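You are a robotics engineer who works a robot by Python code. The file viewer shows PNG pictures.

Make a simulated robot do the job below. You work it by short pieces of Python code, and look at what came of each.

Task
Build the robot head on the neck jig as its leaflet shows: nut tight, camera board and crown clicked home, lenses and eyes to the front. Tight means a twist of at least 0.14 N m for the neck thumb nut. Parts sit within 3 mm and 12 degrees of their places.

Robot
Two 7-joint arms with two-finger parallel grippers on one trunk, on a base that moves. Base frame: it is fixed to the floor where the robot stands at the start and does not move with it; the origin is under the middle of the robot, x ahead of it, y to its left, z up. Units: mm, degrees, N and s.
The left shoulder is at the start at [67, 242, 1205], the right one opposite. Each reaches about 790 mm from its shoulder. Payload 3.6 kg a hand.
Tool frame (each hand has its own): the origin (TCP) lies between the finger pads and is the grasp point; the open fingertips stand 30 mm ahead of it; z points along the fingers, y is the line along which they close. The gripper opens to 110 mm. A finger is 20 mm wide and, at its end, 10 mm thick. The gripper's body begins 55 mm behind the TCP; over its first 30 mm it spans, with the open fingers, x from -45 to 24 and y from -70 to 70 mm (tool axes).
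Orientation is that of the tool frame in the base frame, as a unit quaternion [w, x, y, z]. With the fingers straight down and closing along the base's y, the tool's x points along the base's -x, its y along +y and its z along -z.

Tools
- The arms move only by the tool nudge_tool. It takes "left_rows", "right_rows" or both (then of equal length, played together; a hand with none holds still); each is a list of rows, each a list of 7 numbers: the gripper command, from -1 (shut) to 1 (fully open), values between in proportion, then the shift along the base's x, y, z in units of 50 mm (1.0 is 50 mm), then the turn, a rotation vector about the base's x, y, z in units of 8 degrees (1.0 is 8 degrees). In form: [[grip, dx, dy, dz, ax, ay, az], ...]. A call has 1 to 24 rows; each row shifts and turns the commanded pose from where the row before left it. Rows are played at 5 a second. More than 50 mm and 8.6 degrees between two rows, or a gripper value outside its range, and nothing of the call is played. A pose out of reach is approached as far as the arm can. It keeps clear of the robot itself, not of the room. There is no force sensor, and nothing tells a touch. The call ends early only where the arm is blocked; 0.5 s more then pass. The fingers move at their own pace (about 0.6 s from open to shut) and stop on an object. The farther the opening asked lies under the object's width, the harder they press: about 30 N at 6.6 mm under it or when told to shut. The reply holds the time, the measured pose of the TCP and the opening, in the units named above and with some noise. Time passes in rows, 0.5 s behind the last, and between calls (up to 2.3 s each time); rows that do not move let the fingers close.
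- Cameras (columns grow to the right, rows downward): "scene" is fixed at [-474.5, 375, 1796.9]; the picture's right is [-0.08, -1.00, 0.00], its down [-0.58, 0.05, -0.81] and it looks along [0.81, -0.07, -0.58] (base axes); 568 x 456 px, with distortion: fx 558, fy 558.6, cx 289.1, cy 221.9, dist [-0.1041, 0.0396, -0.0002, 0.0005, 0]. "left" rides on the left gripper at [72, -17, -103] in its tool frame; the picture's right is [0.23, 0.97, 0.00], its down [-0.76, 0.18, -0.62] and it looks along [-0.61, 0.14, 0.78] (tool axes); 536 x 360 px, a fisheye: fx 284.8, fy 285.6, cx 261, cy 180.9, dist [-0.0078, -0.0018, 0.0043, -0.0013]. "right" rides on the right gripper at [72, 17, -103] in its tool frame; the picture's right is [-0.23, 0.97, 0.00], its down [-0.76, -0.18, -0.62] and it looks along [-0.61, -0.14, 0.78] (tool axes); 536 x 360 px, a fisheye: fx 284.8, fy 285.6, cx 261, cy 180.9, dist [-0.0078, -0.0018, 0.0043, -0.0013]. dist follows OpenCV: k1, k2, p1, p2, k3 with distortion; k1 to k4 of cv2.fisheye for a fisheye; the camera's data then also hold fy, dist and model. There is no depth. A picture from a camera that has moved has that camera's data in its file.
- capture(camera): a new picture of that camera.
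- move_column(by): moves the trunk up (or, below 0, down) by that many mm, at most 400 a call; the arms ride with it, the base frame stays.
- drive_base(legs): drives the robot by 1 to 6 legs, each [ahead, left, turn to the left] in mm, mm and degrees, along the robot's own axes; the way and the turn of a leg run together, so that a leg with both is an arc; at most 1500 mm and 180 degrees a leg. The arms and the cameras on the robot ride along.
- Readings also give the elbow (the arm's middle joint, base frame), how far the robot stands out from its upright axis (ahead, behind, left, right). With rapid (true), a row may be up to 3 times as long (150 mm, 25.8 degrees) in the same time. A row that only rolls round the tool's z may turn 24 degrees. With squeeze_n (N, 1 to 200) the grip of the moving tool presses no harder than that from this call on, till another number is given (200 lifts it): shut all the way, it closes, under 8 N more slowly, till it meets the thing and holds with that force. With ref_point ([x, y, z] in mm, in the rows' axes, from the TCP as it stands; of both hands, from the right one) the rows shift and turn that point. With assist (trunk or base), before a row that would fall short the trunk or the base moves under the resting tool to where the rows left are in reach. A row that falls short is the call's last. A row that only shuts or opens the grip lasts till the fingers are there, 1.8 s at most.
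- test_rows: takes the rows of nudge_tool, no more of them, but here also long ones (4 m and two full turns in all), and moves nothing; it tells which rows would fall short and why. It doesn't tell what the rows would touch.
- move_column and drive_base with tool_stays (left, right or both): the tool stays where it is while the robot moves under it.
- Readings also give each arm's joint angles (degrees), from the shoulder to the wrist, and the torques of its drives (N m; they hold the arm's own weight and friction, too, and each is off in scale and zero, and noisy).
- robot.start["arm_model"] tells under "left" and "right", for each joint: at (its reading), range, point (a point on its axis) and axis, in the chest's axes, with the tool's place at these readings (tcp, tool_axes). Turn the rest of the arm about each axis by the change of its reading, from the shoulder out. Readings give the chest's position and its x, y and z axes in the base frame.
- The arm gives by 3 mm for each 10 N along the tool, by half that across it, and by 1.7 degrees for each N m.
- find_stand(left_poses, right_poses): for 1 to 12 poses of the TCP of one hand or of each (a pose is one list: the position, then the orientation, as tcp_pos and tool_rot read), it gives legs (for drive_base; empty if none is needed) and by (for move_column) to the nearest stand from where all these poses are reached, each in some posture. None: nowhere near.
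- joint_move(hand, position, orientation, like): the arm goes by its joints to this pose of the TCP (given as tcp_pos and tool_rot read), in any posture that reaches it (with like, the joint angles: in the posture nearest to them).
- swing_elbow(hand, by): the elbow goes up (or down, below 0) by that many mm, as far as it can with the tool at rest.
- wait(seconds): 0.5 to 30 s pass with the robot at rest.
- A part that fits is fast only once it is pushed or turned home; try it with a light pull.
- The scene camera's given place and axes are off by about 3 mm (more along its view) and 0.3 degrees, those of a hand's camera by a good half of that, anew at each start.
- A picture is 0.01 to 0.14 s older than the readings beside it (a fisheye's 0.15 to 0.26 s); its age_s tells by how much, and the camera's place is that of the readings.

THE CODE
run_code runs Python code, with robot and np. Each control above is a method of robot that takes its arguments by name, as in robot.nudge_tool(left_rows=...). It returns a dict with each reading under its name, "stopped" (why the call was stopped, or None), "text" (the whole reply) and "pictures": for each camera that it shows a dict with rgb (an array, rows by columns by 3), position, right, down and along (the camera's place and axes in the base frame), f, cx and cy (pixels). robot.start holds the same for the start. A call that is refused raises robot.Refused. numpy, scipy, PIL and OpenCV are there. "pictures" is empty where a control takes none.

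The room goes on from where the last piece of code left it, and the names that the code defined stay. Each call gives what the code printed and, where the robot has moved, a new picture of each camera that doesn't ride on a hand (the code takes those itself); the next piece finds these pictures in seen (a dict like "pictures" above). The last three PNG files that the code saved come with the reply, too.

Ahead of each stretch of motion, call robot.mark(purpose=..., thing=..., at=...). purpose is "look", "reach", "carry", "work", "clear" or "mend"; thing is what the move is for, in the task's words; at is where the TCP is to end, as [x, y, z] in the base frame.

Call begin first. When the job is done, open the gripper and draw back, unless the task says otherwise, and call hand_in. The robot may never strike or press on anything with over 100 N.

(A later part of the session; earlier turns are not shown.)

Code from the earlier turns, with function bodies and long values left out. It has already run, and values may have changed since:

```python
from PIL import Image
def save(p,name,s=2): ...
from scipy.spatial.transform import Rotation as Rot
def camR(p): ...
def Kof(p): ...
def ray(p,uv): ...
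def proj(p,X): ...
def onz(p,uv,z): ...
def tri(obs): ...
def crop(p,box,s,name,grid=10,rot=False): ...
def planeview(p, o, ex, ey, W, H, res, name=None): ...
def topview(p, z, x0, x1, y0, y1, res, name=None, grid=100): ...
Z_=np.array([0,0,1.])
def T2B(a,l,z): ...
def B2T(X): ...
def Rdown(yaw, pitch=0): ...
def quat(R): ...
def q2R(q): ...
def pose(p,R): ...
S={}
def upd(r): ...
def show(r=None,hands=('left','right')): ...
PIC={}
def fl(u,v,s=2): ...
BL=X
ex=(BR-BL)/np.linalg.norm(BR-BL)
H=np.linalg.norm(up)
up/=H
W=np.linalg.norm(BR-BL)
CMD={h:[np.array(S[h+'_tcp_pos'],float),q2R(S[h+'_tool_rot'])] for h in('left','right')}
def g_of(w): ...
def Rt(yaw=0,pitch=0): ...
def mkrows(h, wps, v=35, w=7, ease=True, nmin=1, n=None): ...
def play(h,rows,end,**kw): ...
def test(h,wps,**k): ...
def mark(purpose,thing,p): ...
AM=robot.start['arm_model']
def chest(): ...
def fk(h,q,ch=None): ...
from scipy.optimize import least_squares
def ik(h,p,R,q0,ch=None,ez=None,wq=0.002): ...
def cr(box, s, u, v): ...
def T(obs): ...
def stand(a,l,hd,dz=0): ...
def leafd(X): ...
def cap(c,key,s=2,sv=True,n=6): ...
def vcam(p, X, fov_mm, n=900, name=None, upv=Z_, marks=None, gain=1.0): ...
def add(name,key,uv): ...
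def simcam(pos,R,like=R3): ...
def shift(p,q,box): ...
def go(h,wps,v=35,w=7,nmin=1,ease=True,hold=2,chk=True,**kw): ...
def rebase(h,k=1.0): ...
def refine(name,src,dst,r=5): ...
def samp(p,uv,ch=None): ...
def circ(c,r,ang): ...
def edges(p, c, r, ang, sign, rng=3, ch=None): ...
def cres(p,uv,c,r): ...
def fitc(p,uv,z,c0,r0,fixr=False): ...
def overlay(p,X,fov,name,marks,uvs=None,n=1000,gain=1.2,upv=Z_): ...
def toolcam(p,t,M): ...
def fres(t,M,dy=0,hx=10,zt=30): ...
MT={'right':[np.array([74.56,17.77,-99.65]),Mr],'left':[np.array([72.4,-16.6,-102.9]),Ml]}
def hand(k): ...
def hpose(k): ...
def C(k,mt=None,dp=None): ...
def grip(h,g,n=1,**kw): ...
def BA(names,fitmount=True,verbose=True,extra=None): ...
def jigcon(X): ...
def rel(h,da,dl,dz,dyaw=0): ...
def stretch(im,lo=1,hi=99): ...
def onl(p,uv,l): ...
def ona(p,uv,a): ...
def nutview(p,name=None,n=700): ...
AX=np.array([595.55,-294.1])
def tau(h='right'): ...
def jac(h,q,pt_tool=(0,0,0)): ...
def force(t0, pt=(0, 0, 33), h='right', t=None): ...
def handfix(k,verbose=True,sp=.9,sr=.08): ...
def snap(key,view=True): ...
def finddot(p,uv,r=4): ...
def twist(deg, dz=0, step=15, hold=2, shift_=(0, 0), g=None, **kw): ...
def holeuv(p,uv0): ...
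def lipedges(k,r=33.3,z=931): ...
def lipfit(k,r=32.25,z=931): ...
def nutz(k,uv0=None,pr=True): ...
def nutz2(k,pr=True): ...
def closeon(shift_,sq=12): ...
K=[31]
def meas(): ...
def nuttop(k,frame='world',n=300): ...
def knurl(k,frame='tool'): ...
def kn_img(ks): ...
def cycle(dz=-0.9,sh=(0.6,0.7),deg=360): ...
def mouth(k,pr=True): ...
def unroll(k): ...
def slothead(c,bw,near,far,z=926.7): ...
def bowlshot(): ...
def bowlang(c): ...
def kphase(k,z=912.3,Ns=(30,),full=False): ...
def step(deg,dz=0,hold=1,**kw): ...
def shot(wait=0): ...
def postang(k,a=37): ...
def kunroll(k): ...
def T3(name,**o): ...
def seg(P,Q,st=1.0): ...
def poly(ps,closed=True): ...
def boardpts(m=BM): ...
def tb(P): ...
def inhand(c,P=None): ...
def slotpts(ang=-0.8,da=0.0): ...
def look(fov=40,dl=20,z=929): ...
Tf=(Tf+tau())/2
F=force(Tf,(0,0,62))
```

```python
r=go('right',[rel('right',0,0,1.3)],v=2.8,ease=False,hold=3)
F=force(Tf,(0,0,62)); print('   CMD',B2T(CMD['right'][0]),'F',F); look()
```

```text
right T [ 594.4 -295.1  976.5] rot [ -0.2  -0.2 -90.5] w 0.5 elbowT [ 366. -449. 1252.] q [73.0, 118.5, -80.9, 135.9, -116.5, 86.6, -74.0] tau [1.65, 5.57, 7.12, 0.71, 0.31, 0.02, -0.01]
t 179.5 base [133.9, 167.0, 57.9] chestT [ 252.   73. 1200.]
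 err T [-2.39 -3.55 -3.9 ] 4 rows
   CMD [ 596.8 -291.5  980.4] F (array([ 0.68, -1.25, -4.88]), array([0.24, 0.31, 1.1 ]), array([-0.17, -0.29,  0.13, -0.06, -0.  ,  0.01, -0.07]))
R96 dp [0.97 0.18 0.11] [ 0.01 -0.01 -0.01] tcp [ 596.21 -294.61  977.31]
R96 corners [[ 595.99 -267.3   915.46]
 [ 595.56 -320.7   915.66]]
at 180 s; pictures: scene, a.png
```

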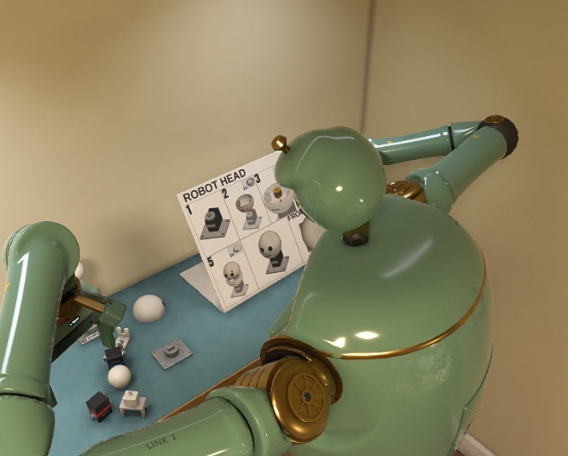

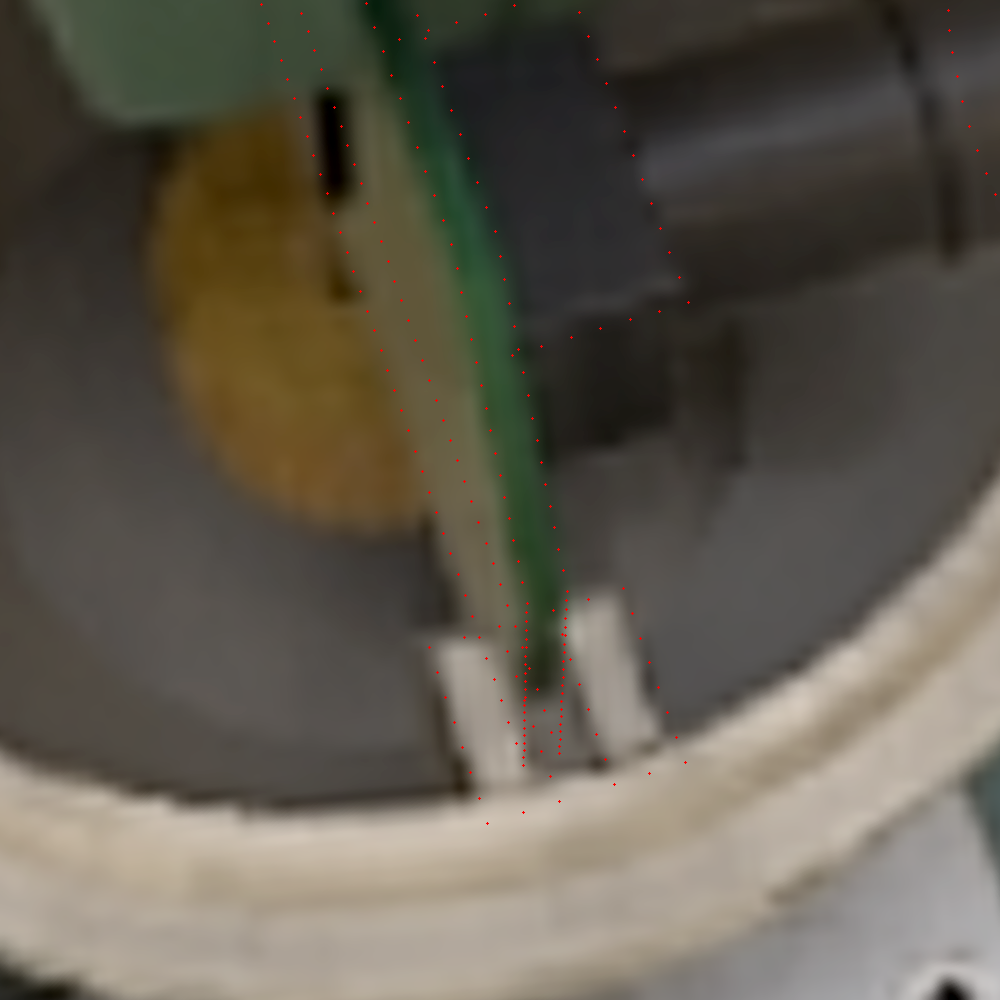

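```python
XC=T2B(778,217,865)
cap('scene','S2',n=12,sv=False); cap('left','L3',n=8,sv=False)
for k in PIC:
    if k=='Rtmp': continue
    c=C(k); uv=proj(c,XC)[0]; w,h=PIC[k]['rgb'].shape[1],PIC[k]['rgb'].shape[0]
    if 10<uv[0]<w-10 and 10<uv[1]<h-10 and (XC-c['position'])@c['along']>0 and (k[0]!='R' or int(''.join(x for x in k if x.isdigit()))<24): print(k,np.round(B2T(c['position'])),np.round(uv),round(np.linalg.norm(XC-c['position'])))
vcam(C('S2'),XC,330,900,'a.png'); vcam(C('L1'),XC,330,900,'b.png'); vcam(C('L3'),XC,330,900,'c.png');
```

```text
L1 [ 507.  311. 1287.] [169. 137.] 511
R1 [ 563.   16. 1249.] [409. 117.] 484
S1 [-165.  582. 1797.] [149. 308.] 1375
R2 [ 480. -190. 1180.] [502.  98.] 595
L0 [ 404.   65. 1288.] [405. 161.] 585
S0 [-165.  582. 1797.] [149. 308.] 1375
L2 [ 507.  311. 1287.] [169. 137.] 511
S2 [-165.  582. 1797.] [149. 308.] 1375
L3 [ 367.  433. 1288.] [ 56. 133.] 628
at 180 s; pictures: a.png, b.png, c.png
```

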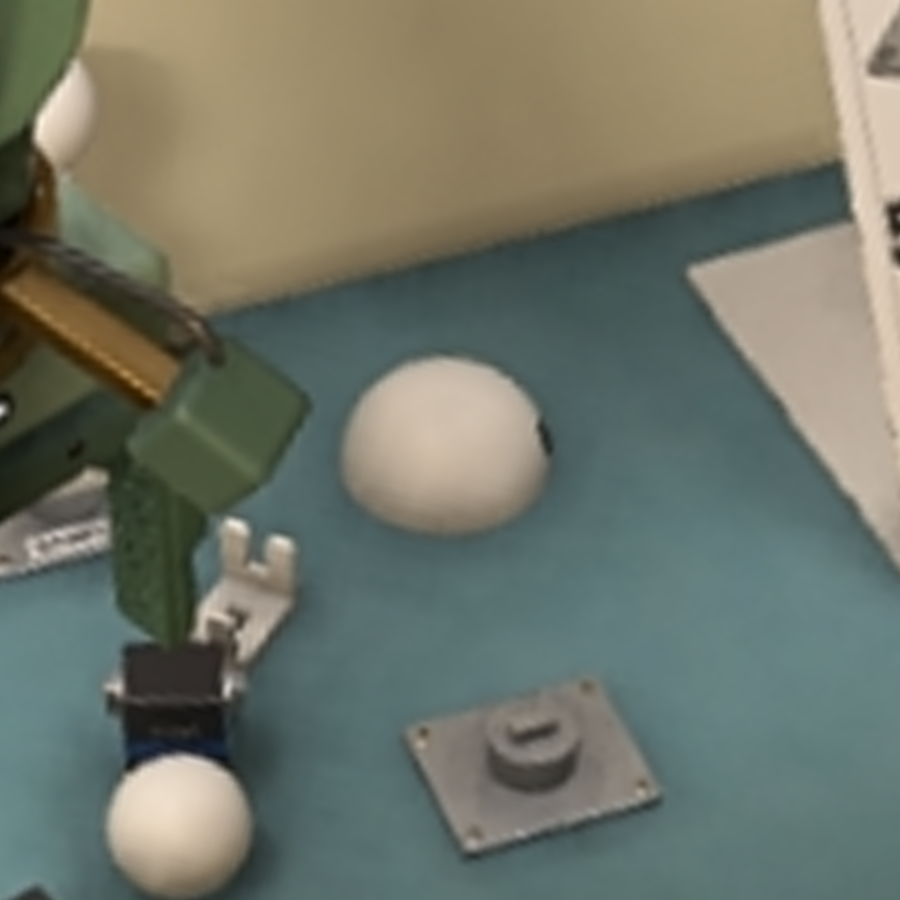

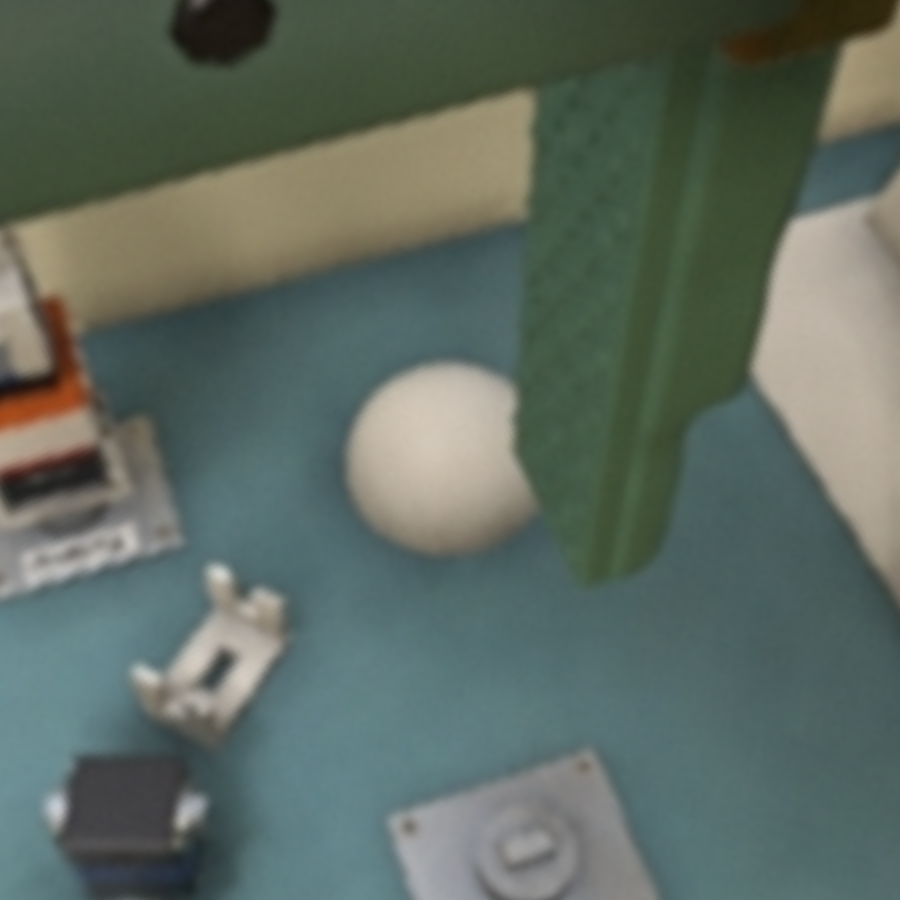

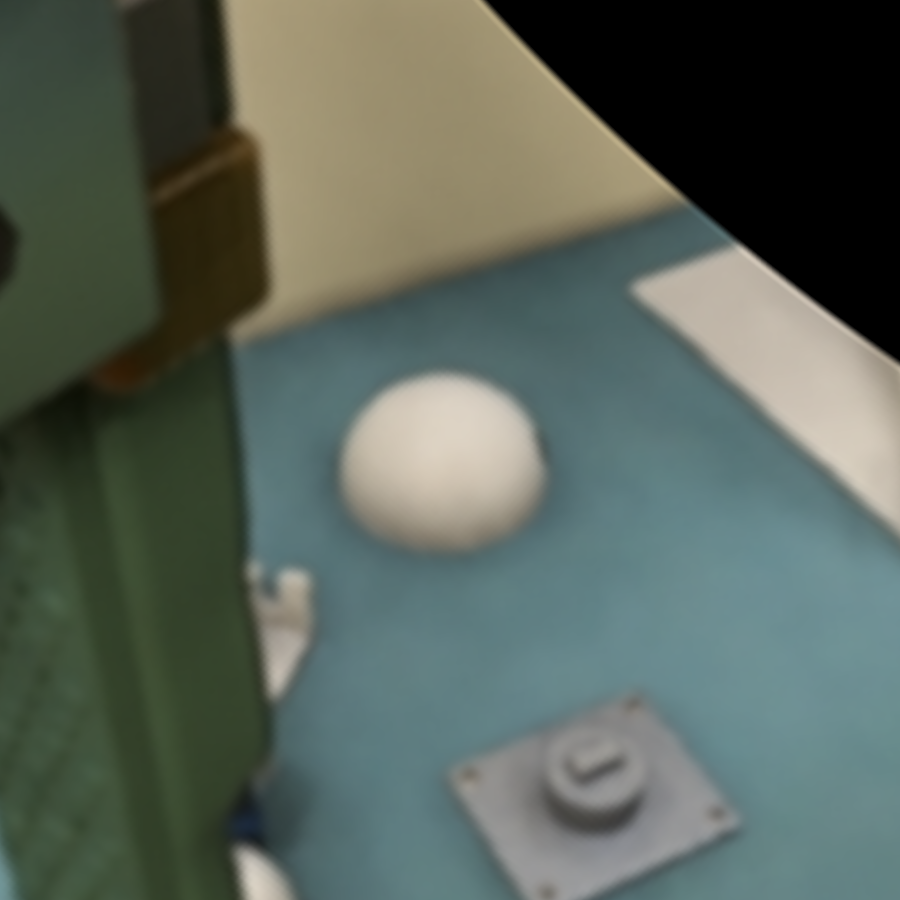

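```python
vcam(C('R1'),XC,200,900,'a.png'); vcam(C('L0'),XC,200,900,'b.png'); vcam(C('R2'),XC,200,900,'c.png');
print(B2T(onz(C('S2'),vcam(C('S2'),XC,330,900)[0](687,270),848.5)), B2T(onz(C('S2'),vcam(C('S2'),XC,330,900)[0](500,243),848.3)),B2T(onz(C('S2'),vcam(C('S2'),XC,330,900)[0](230,315),848.3)))
print('leaf',B2T(BL),B2T(BL+H*up),B2T(BL+W*ex),B2T(BL+W*ex+H*up))
q=S['right_joint angles']
for yaw in (-90,-70,-45,0,20,45,65,90,110,180):
    qq,e,el=ik('right',T2B(778,217,882),Rt(yaw),[70,60,-80,90,-100,80,np.clip(-100-yaw if yaw<60 else 260-yaw,-170,170)])
    p,R,pts=fk('right',qq); 
    arm=np.vstack([seg(pts[3],pts[5],10),seg(pts[5],p,10)])
    print(yaw,np.round(qq),round(e,1),np.round(el),'wrist',np.round(B2T(pts[5])),'armclear',leafd(arm).min().round(),'cam',leafd(p+R@MT['right'][0]).round())
print(AM['right']['range'])
```

```text
[[858.61  85.81 848.5 ]] [[900.88 148.22 848.3 ]] [[897.9  262.26 848.3 ]]
leaf [661.29  83.65 851.81] [ 819.96   92.13 1103.31] [ 676.25 -339.62  856.65] [ 834.91 -331.14 1108.15]
-90 [  89.    6. -101.   51. -116.   90.  -48.] 0.0 [ 648.  -31. 1145.] wrist [ 778.  217. 1072.] armclear 81.0 cam [207.]
-70 [  89.    6. -101.   51. -116.   90.  -68.] 0.0 [ 648.  -31. 1145.] wrist [ 778.  217. 1072.] armclear 81.0 cam [206.]
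-45 [  89.    6. -101.   51. -116.   90.  -93.] 0.0 [ 648.  -31. 1145.] wrist [ 778.  217. 1072.] armclear 81.0 cam [194.]
0 [  89.    6. -101.   51. -116.   90. -138.] 0.0 [ 648.  -31. 1145.] wrist [ 778.  217. 1072.] armclear 81.0 cam [151.]
20 [  89.    6. -101.   51. -116.   90. -158.] 0.0 [ 648.  -31. 1145.] wrist [ 778.  217. 1072.] armclear 81.0 cam [125.]
45 [ 100.    4. -125.   58.  -90.   71. -172.] 4.8 [ 650.  -24. 1195.] wrist [ 765.  212. 1072.] armclear 93.0 cam [93.]
65 [  88.    6.  -99.   51. -118.   91.  156.] 0.0 [ 648.  -32. 1142.] wrist [ 778.  217. 1072.] armclear 81.0 cam [69.]
90 [  89.    6. -101.   51. -116.   90.  132.] 0.0 [ 648.  -31. 1145.] wrist [ 778.  217. 1072.] armclear 81.0 cam [56.]
110 [  89.    6. -101.   51. -116.   90.  112.] 0.0 [ 648.  -31. 1145.] wrist [ 778.  217. 1072.] armclear 81.0 cam [64.]
180 [  89.    6. -101.   51. -116.   90.   42.] 0.0 [ 648.  -31. 1145.] wrist [ 778.  217. 1072.] armclear 81.0 cam [144.]
[[-66.0, 170.0], [-23.0, 147.0], [-147.0, 147.0], [2.0, 144.0], [-164.0, 164.0], [-164.0, 164.0], [-172.0, 172.0]]
at 180 s; pictures: a.png, b.png, c.png
```

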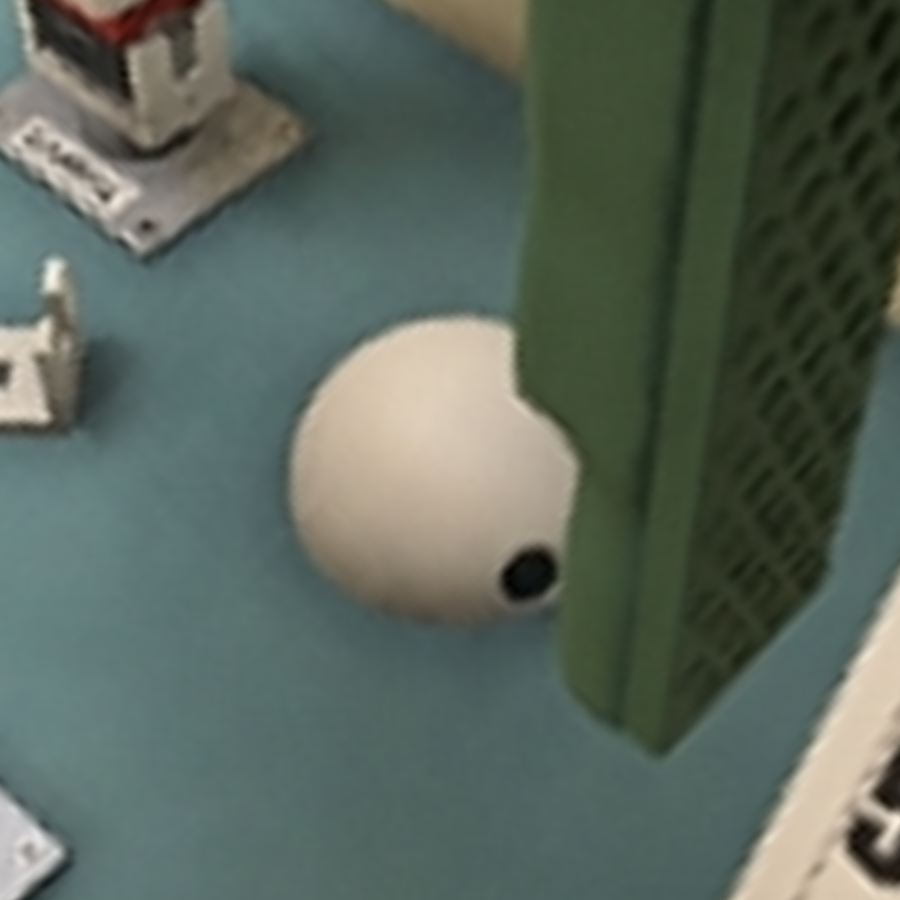

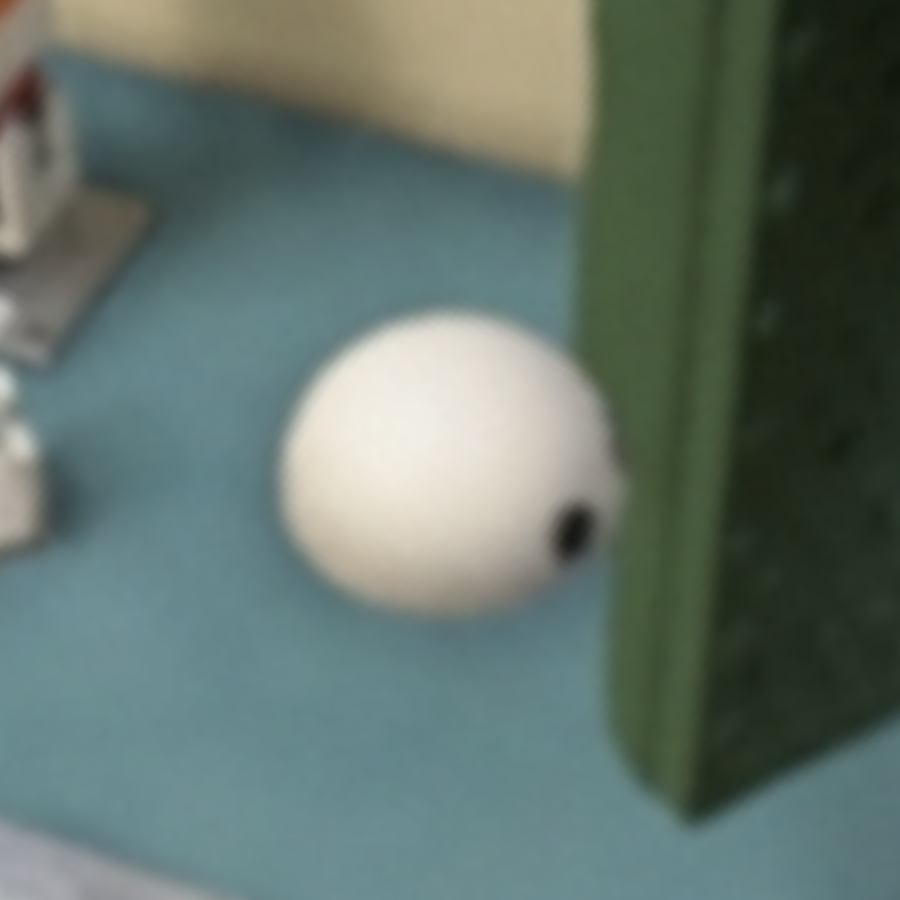

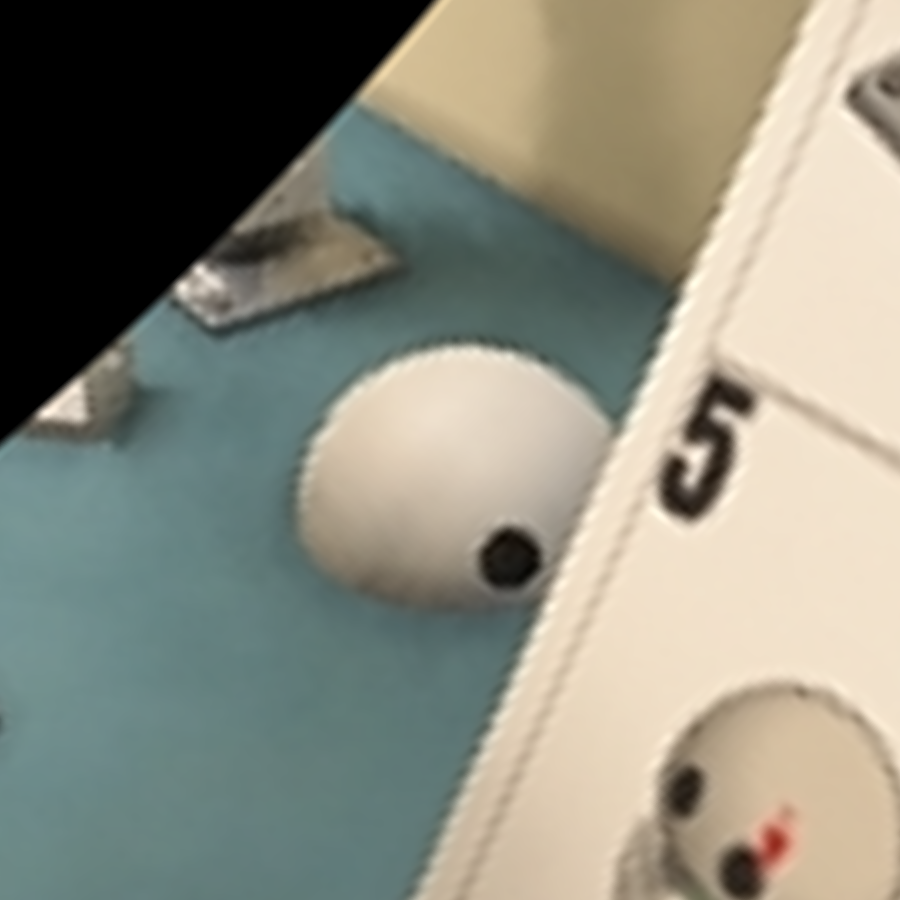

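```python
mark('clear','camera board',T2B(600,-285,1010))
grip('right',g_of(16),1)
r=go('right',[rel('right',0,0,14)+(g_of(16),),(T2B(600,-285,1010),Rt(-88),g_of(40))],v=18,hold=3)
K[0]+=1; k='R%d'%K[0]; c=snap(k)
def homeboard():
    P=boardpts()@Rot.from_euler('z',-0.6,degrees=True).as_matrix().T+[595.9,-294.1,915.3]; return tb(P)
overlay(c,T2B(*AX,932),100,'a.png',[homeboard()],gain=1.2)
def box(x,y,z,n=5): return np.array(np.meshgrid(np.linspace(*x,n),np.linspace(*y,n),np.linspace(*z,n))).reshape(3,-1).T
GP=np.vstack([box((-45,24),(-70,70),(-85,-55)),box((-50,50),(-72,72),(-190,-85)),box((45,105),(-13,47),(-135,-75)),box((-10,10),(-65,65),(-55,33))])
WP=[(T2B(630,-160,1015),Rt(-75),g_of(70)),(T2B(635,0,1010),Rt(-58),g_of(100)),(T2B(665,170,1000),Rt(-40),g_of(100)),(T2B(745,215,970),Rt(-31),g_of(100)),(T2B(778,218,930),Rt(-31),g_of(100))]
rows,_=mkrows('right',WP,v=42,w=7); p=CMD['right'][0].copy(); R=CMD['right'][1].copy(); q=S['right_joint angles']
for row in rows:
    p=p+np.array(row[1:4])*50; R=Rot.from_rotvec(np.array(row[4:])*8,degrees=True).as_matrix()@R
    q,e,el=ik('right',p,R,q); pts=fk('right',q)[2]
    print(np.round(B2T(p)),'hand',leafd(p+GP@R.T).min().round(),'arm',leafd(seg(pts[3],pts[5],10)).min().round(),np.round(el),np.round(q))
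print(len(rows),robot.test_rows(right_rows=rows[:24])['text'])
```

```text
right T [ 594.3 -294.1  979.1] rot [ -0.3  -0.  -90.5] w 15.4 elbowT [ 365. -451. 1256.] q [73.1, 118.4, -80.5, 135.8, -116.3, 86.9, -74.3] tau [0.24, 4.89, 6.32, 0.01, 0.06, 0.02, -0.07]
t 180.3 base [133.9, 167.0, 57.9] chestT [ 253.   74. 1200.]
right T [ 597.3 -288.8 1009.1] rot [ -0.   -0.1 -88. ] w 39.5 elbowT [ 367. -451. 1262.] q [72.6, 118.0, -75.2, 136.0, -114.7, 91.6, -77.9] tau [0.76, 5.24, 6.52, -0.31, 0.11, 0.02, -0.07]
t 181.6 base [133.9, 167.0, 57.9] chestT [ 250.   73. 1208.]
 err T [-2.66 -3.78 -0.9 ] 6 rows
R97 dp [ 0.79  0.55 -0.53] [ 0.02 -0.01 -0.01] tcp [ 598.94 -288.19 1008.54]
[ 605. -265. 1011.] hand 68.0 arm 242.0 [ 390. -452. 1256.] [  72.  114.  -73.  137. -116.   94.  -75.]
[ 614. -226. 1012.] hand 60.0 arm 234.0 [ 431. -447. 1239.] [  72.  105.  -69.  138. -119.   99.  -72.]
[ 624. -186. 1014.] hand 52.0 arm 226.0 [ 475. -434. 1219.] [  73.   96.  -67.  138. -123.  105.  -71.]
[ 630. -146. 1015.] hand 46.0 arm 220.0 [ 519. -413. 1198.] [  74.   86.  -66.  138. -127.  111.  -70.]
[ 632. -106. 1013.] hand 43.0 arm 217.0 [ 558. -385. 1182.] [  76.   77.  -68.  137. -131.  116.  -69.]
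[ 633.  -65. 1012.] hand 42.0 arm 215.0 [ 592. -350. 1170.] [  79.   68.  -70.  135. -134.  119.  -68.]
[ 634.  -24. 1011.] hand 40.0 arm 210.0 [ 620. -311. 1162.] [  81.   59.  -72.  131. -136.  121.  -68.]
[ 638.   16. 1009.] hand 37.0 arm 189.0 [ 641. -271. 1158.] [  83.   51.  -75.  127. -137.  122.  -69.]
[ 645.   56. 1007.] hand 30.0 arm 175.0 [ 656. -231. 1157.] [  84.   43.  -77.  120. -138.  122.  -72.]
[ 652.   96. 1004.] hand 51.0 arm 167.0 [ 665. -191. 1158.] [  86.   36.  -79.  113. -138.  121.  -75.]
[ 659.  136. 1002.] hand 72.0 arm 164.0 [ 668. -152. 1160.] [  87.   28.  -80.  105. -138.  120.  -80.]
[670. 173. 998.] hand 84.0 arm 165.0 [ 668. -116. 1162.] [  88.   22.  -81.   96. -138.  118.  -85.]
[704. 192. 985.] hand 64.0 arm 145.0 [ 665.  -95. 1162.] [  88.   18.  -83.   85. -137.  115.  -94.]
[737. 211. 973.] hand 48.0 arm 126.0 [ 659.  -68. 1162.] [  89.   13.  -84.   72. -136.  111. -104.]
[765. 217. 946.] hand 40.0 arm 105.0 [ 652.  -49. 1150.] [  87.    9.  -84.   60. -135.  107. -110.]
[778. 218. 930.] hand 41.0 arm 95.0 [ 647.  -39. 1144.] [  85.    7.  -84.   54. -135.  105. -113.]
16 every row is in reach
at 182 s; pictures: scene, a.png
```

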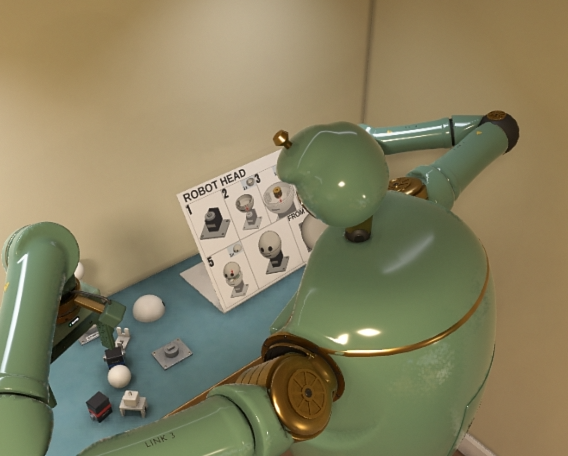

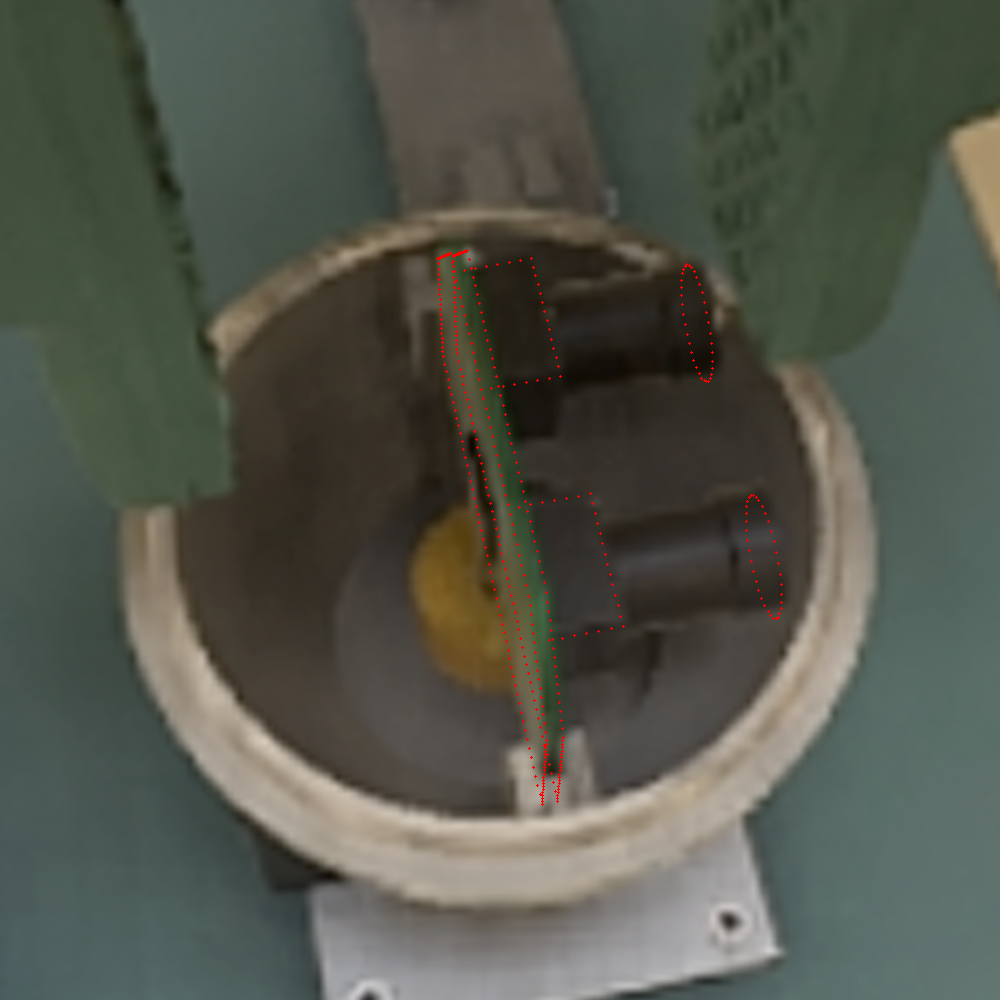

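```python
mark('reach','crown',T2B(778,217,882))
WP=[(T2B(624,-160,1015),Rt(-76),g_of(70)),(T2B(620,0,1012),Rt(-60),g_of(100)),(T2B(640,130,1005),Rt(-44),g_of(100)),(T2B(700,195,990),Rt(-34),g_of(100))]
r=go('right',WP,v=42,w=7,hold=3)
if r:
    K[0]+=1; k='R%d'%K[0]; cap('right',k,n=8,sv=False)
    vcam(C(k),XC,120,1000,'a.png',gain=1.0)
    im=Image.fromarray(PIC[k]['rgb'][::-1,::-1]); im.resize((1072,720),Image.LANCZOS).save('b.png'); print(k)
```

```text
right T [697.8 194.1 988.1] rot [ -0.1   0.1 -34.2] w 99.6 elbowT [ 665.  -96. 1160.] q [88.2, 17.9, -81.8, 86.0, -137.8, 116.3, -95.6] tau [17.21, -0.53, 7.82, 1.28, 0.0, 0.06, -0.01]
t 185.7 base [133.9, 167.0, 57.9] chestT [ 250.   73. 1206.]
 err T [-2.22 -0.9  -1.9 ] 17 rows
R98
at 186 s; pictures: scene, a.png, b.png
```

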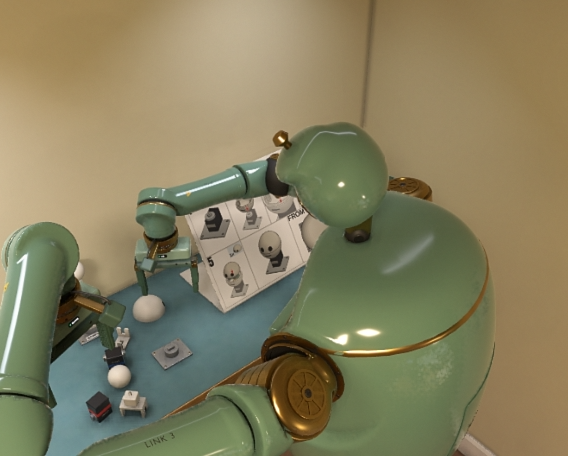

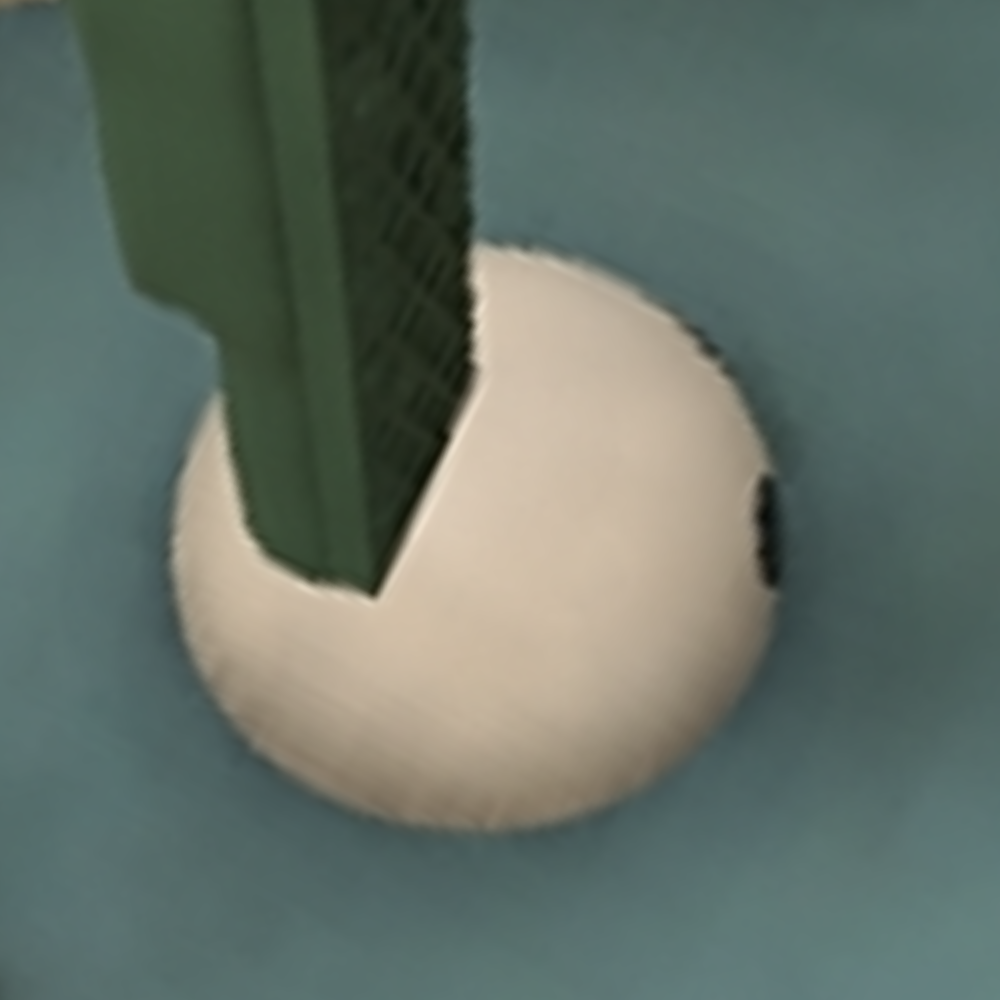

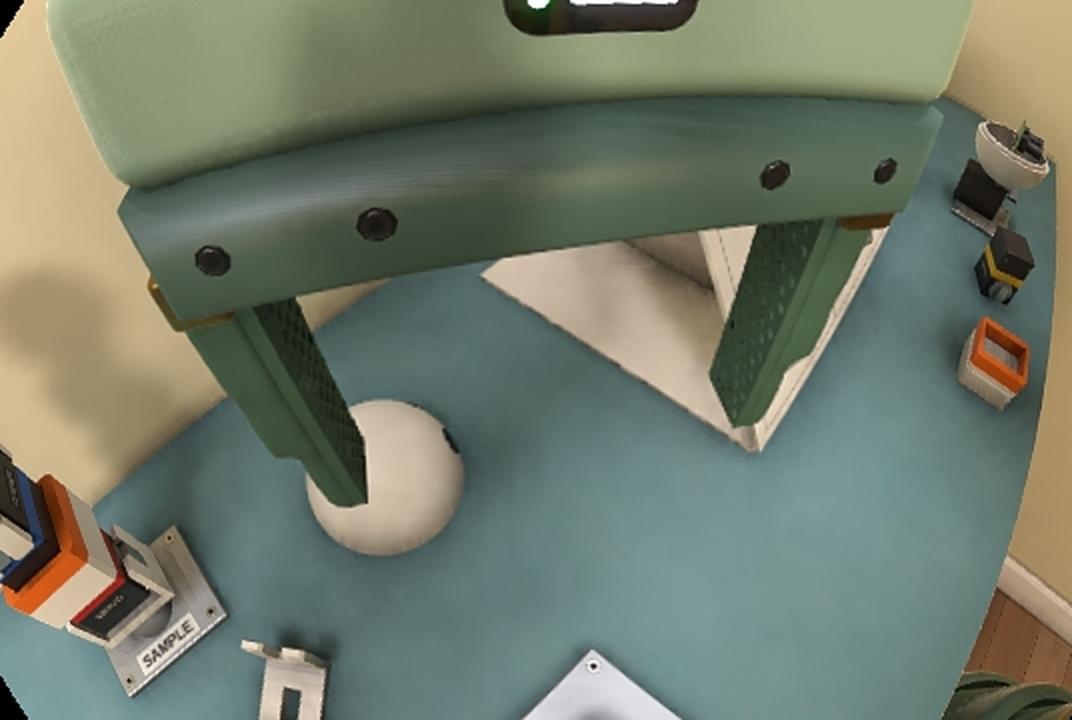

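```python
from scipy.ndimage import gaussian_filter1d, map_coordinates
def dome_sil(c,Xc,Rr,h=0.0,n=120):
    # silhouette points (3D, base) of a hemisphere on a skirt of height h; Xc = centre of the rim circle
    ctr=Xc+h*Z_; d=c['position']-ctr; D=np.linalg.norm(d); d=d/D
    e1=np.cross(Z_,d); e1/=np.linalg.norm(e1); e2=np.cross(d,e1); t=np.radians(np.arange(0,360,360/n))
    P=ctr+d*Rr**2/D+np.sqrt(Rr**2-Rr**4/D**2)*(np.cos(t)[:,None]*e1+np.sin(t)[:,None]*e2)
    P=P[P[:,2]>=ctr[2]]
    dh=d*[1,1,0]; dh/=np.linalg.norm(dh); Q=Xc+Rr*(np.cos(t)[:,None]*e1+np.sin(t)[:,None]*dh); Q=Q[(Q-Xc)@dh>Rr*Rr/D/np.hypot(*d[:2])]
    return P,Q
def dome_edges(c,Xc,Rr,h=0,w=3.5,thr=6):
    P,Q=dome_sil(c,Xc,Rr,h); uv=proj(c,np.vstack([P,Q])); u0=uv.mean(0); out=[]
    red=c['rgb'][...,0].astype(float); t=np.arange(-w,w+.01,.1)
    for u in uv:
        nn=(u-u0)/np.linalg.norm(u-u0); pts=u+t[:,None]*nn
        v=map_coordinates(red,[pts[:,1],pts[:,0]],order=1,mode='nearest'); g=-gaussian_filter1d(v,4,order=1,mode='nearest')*10
        i=g.argmax()
        if g[i]>thr and 3<i<len(t)-4: out.append(pts[i])
    return np.array(out)
def dome_res(c,uv,Xc,Rr,h=0):
    # signed distance (mm) of each ray from the dome
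    d=ray(c,uv); o=c['position']; ctr=Xc+h*Z_; s=(ctr-o)@d.T; N=o+d*s[:,None]; r=np.linalg.norm(N-ctr,axis=1)-Rr
    G=o+d*((Xc[2]-o[2])/d[:,2])[:,None]; Gh=G-Xc; rg=np.linalg.norm(Gh,axis=1); nrm=Gh/rg[:,None]; sc=np.sqrt(1-((d*nrm).sum(1))**2)
    return np.where(N[:,2]>=ctr[2]-h/2,r,(rg-Rr)*sc)
def dome_fit(c,x0,Rr=38.3,z=848.3,free='',h=0,name=None,w=4):
    x=np.array([x0[0],x0[1],z,Rr,h],float); idx=[0,1]+([2] if 'z' in free else [])+([3] if 'R' in free else [])+([4] if 'h' in free else [])
    for it,ww in enumerate((w*1.6,w,2.5)):
        uv=dome_edges(c,T2B(*x[:3]),x[3],x[4],ww)
        def f(v):
            y=x.copy(); y[idx]=v; return dome_res(c,uv,T2B(*y[:3]),y[3],y[4])
        s=least_squares(f,x[idx],loss='cauchy',f_scale=.3); x[idx]=s.x
    res=f(s.x)
    if name: overlay(c,T2B(*x[:3])+15*Z_,110,name,list(dome_sil(c,T2B(*x[:3]),x[3],x[4])),uv,gain=1.0)
    return x,np.median(abs(res)),len(uv)
def onsphere(c,uv,ctr,Rr):
    d=ray(c,uv)[0]; o=c['position']; s=(ctr-o)@d; r2=Rr**2-np.linalg.norm(o+d*s-ctr)**2
    return o+d*(s-np.sqrt(max(r2,0)))
c=C('R98')
for fr in ('','R','Rh'): print(fr,dome_fit(c,(778,213),free=fr,name='a.png'))
FX={}
for k in ('R1','R2','L0','L3','S2'):
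    FX[k]=dome_fit(C(k),(778,215),w=2.5); print(k,FX[k],dome_fit(C(k),(778,215),w=2.5,free='R')[0])
x=dome_fit(c,(778,213),free='R')[0]; bkc=vcam(c,XC,120,1000)[0]
for uv in ((768,532),(703,343)):
    E=B2T(onsphere(c,bkc(*uv),T2B(*x[:3]),x[3]))-x[:3]; E2=B2T(onz(c,bkc(*uv),848.3+12))[0]-x[:3]; print('R98 eye',E,np.degrees(np.arctan2(E[1],E[0])),E2,np.degrees(np.arctan2(E2[1],E2[0])))
for k,uv in (('R1',(529,574)),('L0',(573,533)),('R2',(510,558))):
    x=FX[k][0]; E=B2T(onsphere(C(k),vcam(C(k),XC,200,900)[0](*uv),T2B(*x[:3]),x[3]))-x[:3]; print(k,E,np.degrees(np.arctan2(E[1],E[0])))
```

```text
 (array([781.61, 219.18, 848.3 ,  38.3 ,   0.  ]), np.float64(0.11119514638527761), 97)
R (array([781.59, 219.2 , 848.3 ,  38.23,   0.  ]), np.float64(0.1677785126871143), 101)
Rh (array([781.47, 219.25, 848.3 ,  38.12,   0.42]), np.float64(0.16905623126372865), 101)
R1 (array([781.32, 217.83, 848.3 ,  38.3 ,   0.  ]), np.float64(0.3535263483797344), 90) [781.24 218.61 848.3   37.72   0.  ]
R2 (array([780.68, 214.21, 848.3 ,  38.3 ,   0.  ]), np.float64(0.5834915579163538), 108) [781.04 216.67 848.3   37.01   0.  ]
L0 (array([782.99, 219.05, 848.3 ,  38.3 ,   0.  ]), np.float64(0.24570200340617276), 115) [782.96 218.67 848.3   38.57   0.  ]
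L3 (array([782.6, 217.7, 848.3,  38.3,   0. ]), np.float64(0.40877002559723696), 120) [783.09 217.92 848.3   37.8    0.  ]
S2 (array([790.2 , 214.42, 848.3 ,  38.3 ,   0.  ]), np.float64(0.28129841633069663), 120) [790.22 214.49 848.3   38.24   0.  ]
R98 eye [-14.04 -32.91  13.46] -113.10983989111224 [-13.26 -33.32  12.  ] -111.70040741802062
R98 eye [ 12.09 -32.42  17.28] -69.5468470786071 [ 15.58 -33.93  12.  ] -65.33299720353811
R1 [-13.61 -33.77  11.9 ] -111.95103345121434
L0 [-12.96 -34.34  10.93] -110.68171315637584
R2 [-13.66 -33.65  12.16] -112.08483875413012
at 186 s; pictures: a.png
```

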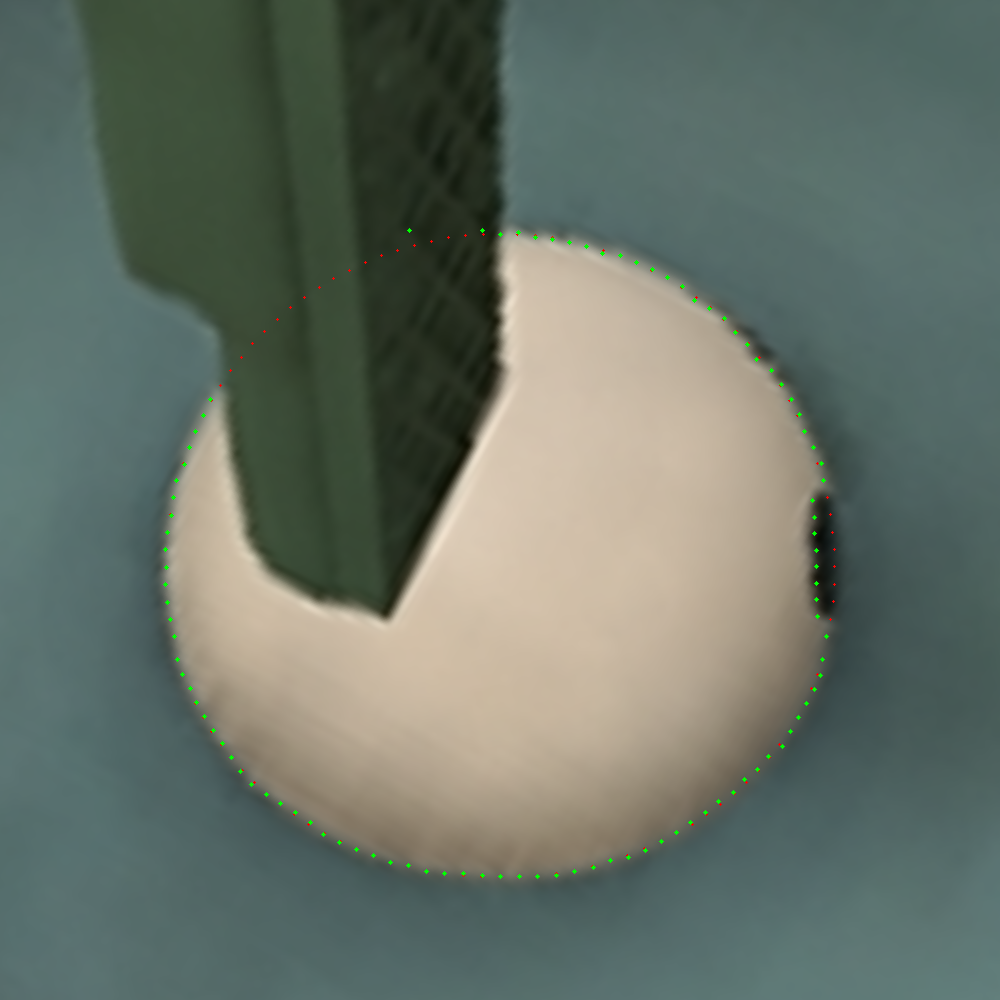

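```python
c=C('R98')
for uv,z in (((228,615),851),((174,526),851),((131,695),851),((172,592),872),((128,572),895),((85,560),925)): print(uv,z,B2T(onz(c,fl(*uv),z)))
p=T2B(781.6,219.2,882); G=B2T(p+GP@Rt(-45).T); print('min dist to tower axis',np.hypot(G[:,0]-812,G[:,1]-358).min(),'leaf',leafd(p+GP@Rt(-45).T).min(),'max a',G[:,0].max())
```

```text
(228, 615) 851 [[778.5  320.84 851.  ]]
(174, 526) 851 [[838.02 321.83 851.  ]]
(131, 695) 851 [[779.38 391.1  851.  ]]
(172, 592) 872 [[793.62 332.78 872.  ]]
(128, 572) 895 [[799.85 338.93 895.  ]]
(85, 560) 925 [[793.71 341.28 925.  ]]
min dist to tower axis 54.58980847817509 leaf 43.639192097771506 max a 867.8670273047587
at 186 s; pictures: none, as the robot has not moved
```

```python
g=g_of(92)
r=go('right',[(T2B(768,216,955),Rt(-43),g_of(98)),(T2B(783.6,220.2,926),Rt(-45),g_of(95)),(T2B(783.6,220.2,890),Rt(-45),g)],v=22,w=7,hold=3)
if r:
    K[0]+=1; k='R%d'%K[0]; cap('right',k,n=8,sv=False); c=C(k); print(k,B2T(c['tcp']))
    print(dome_fit(c,(781.6,219.2),name='a.png'),dome_fit(c,(781.6,219.2),free='z'))
    im=Image.fromarray(PIC[k]['rgb'][::-1,::-1]); im.resize((1072,720),Image.LANCZOS).save('b.png')
```

```text
right T [781.3 215.9 887.4] rot [ -0.3  -0.  -45. ] w 91.5 elbowT [ 640.  -33. 1119.] q [80.8, 5.5, -82.8, 49.3, -137.4, 100.7, -100.4] tau [18.86, -0.83, 5.62, 2.05, 0.0, 0.04, 0.0]
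t 188.0 base [133.9, 167.0, 57.9] chestT [ 250.   73. 1206.]
 err T [-2.31 -4.33 -2.6 ] 11 rows
R99 [781.49 216.33 887.65]
(array([783.18, 218.42, 848.3 ,  38.3 ,   0.  ]), np.float64(0.1582040240349214), 118) (array([783.36, 218.2 , 847.65,  38.3 ,   0.  ]), np.float64(0.055247536834936994), 116)
at 188 s; pictures: scene, a.png, b.png
```

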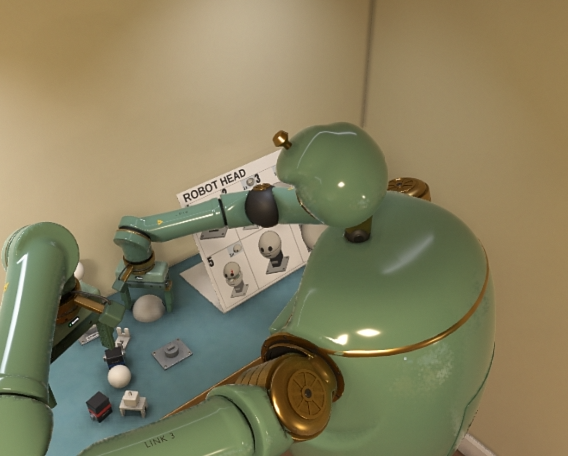

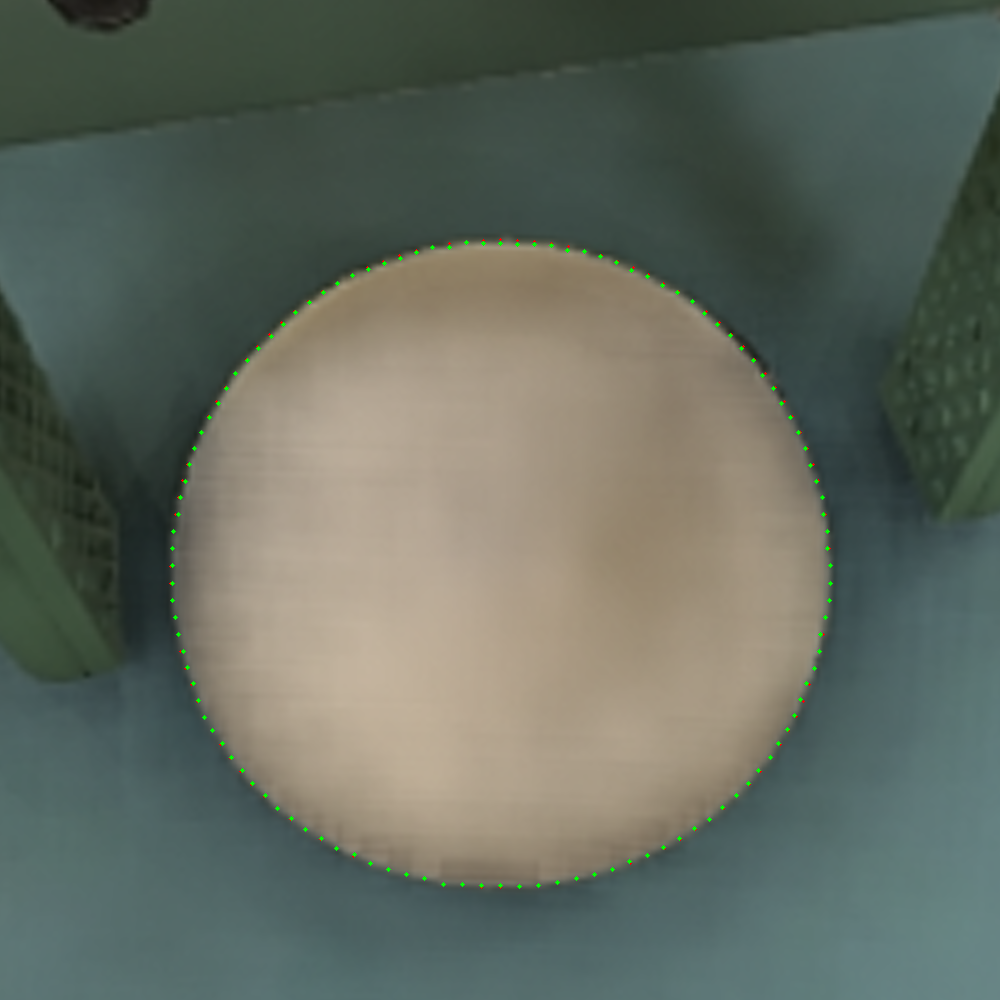

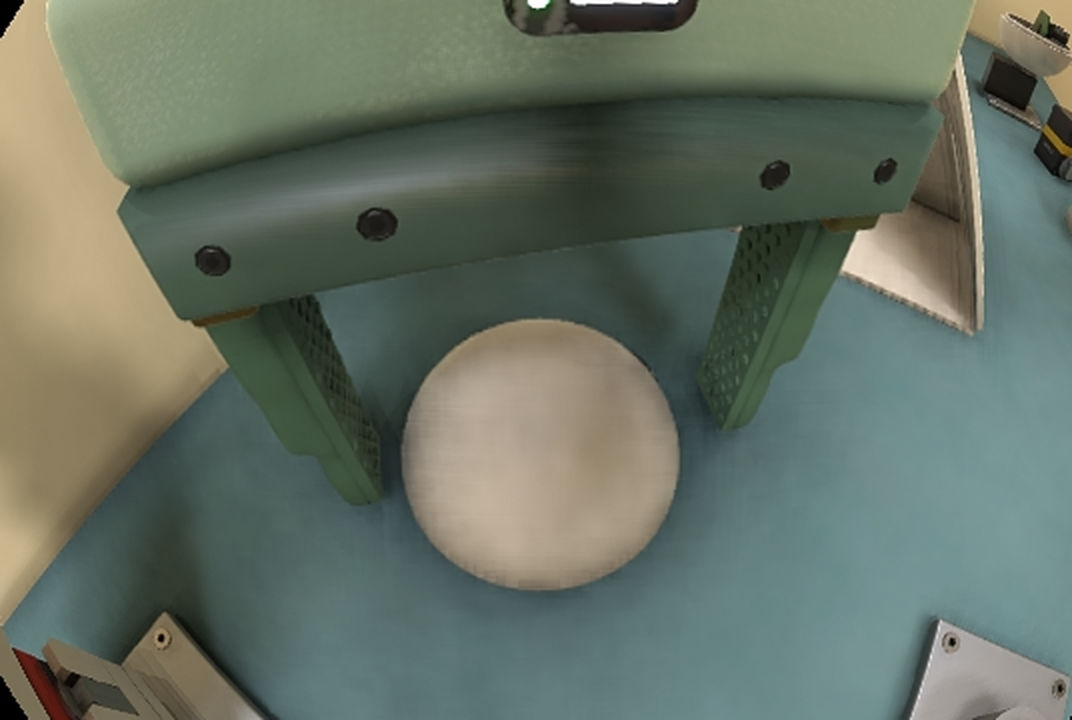

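```python
Tc=tau(); g=g_of(84)
r=go('right',[rel('right',1.8,2.0,-3)+(g,),rel('right',1.8,2.0,-6.5)+(g,)],v=4,hold=3)
def crownlook(x0=None,name='a.png'):
    K[0]+=1; k='R%d'%K[0]; cap('right',k,n=8,sv=False); c=C(k); t=B2T(c['tcp'])
    x0=t+[0,0,-33.5] if x0 is None else x0
    x,e,n=dome_fit(c,x0[:2],z=x0[2],free='z',name=name); print(k,'tcp',t,'crown',x[:3],'rel',x[:3]-t,'tool',(T2B(*x[:3])-c['tcp'])@c['R'],round(e,2),n); return k,x
print(force(Tc)); crownlook();
```

```text
right T [783.3 218.7 882.7] rot [ -0.3  -0.  -45. ] w 83.6 elbowT [ 637.  -27. 1117.] q [80.5, 4.2, -82.7, 46.7, -137.2, 99.8, -101.4] tau [18.68, -0.29, 5.32, 2.13, 0.02, -0.07, -0.06]
t 189.3 base [133.9, 167.0, 57.9] chestT [ 250.   73. 1206.]
 err T [-2.07 -3.5  -0.8 ] 6 rows
(array([-0.29, -0.41,  0.86]), array([0.23, 0.37, 0.63]), array([-0.13, -0.59,  0.2 , -0.12, -0.04,  0.02,  0.06]))
R100 tcp [783.74 218.55 882.49] crown [782.86 217.81 847.68] rel [ -0.88  -0.74 -34.81] tool [ 0.19 -1.03 34.81] 0.05 118
at 189 s; pictures: scene, a.png
```

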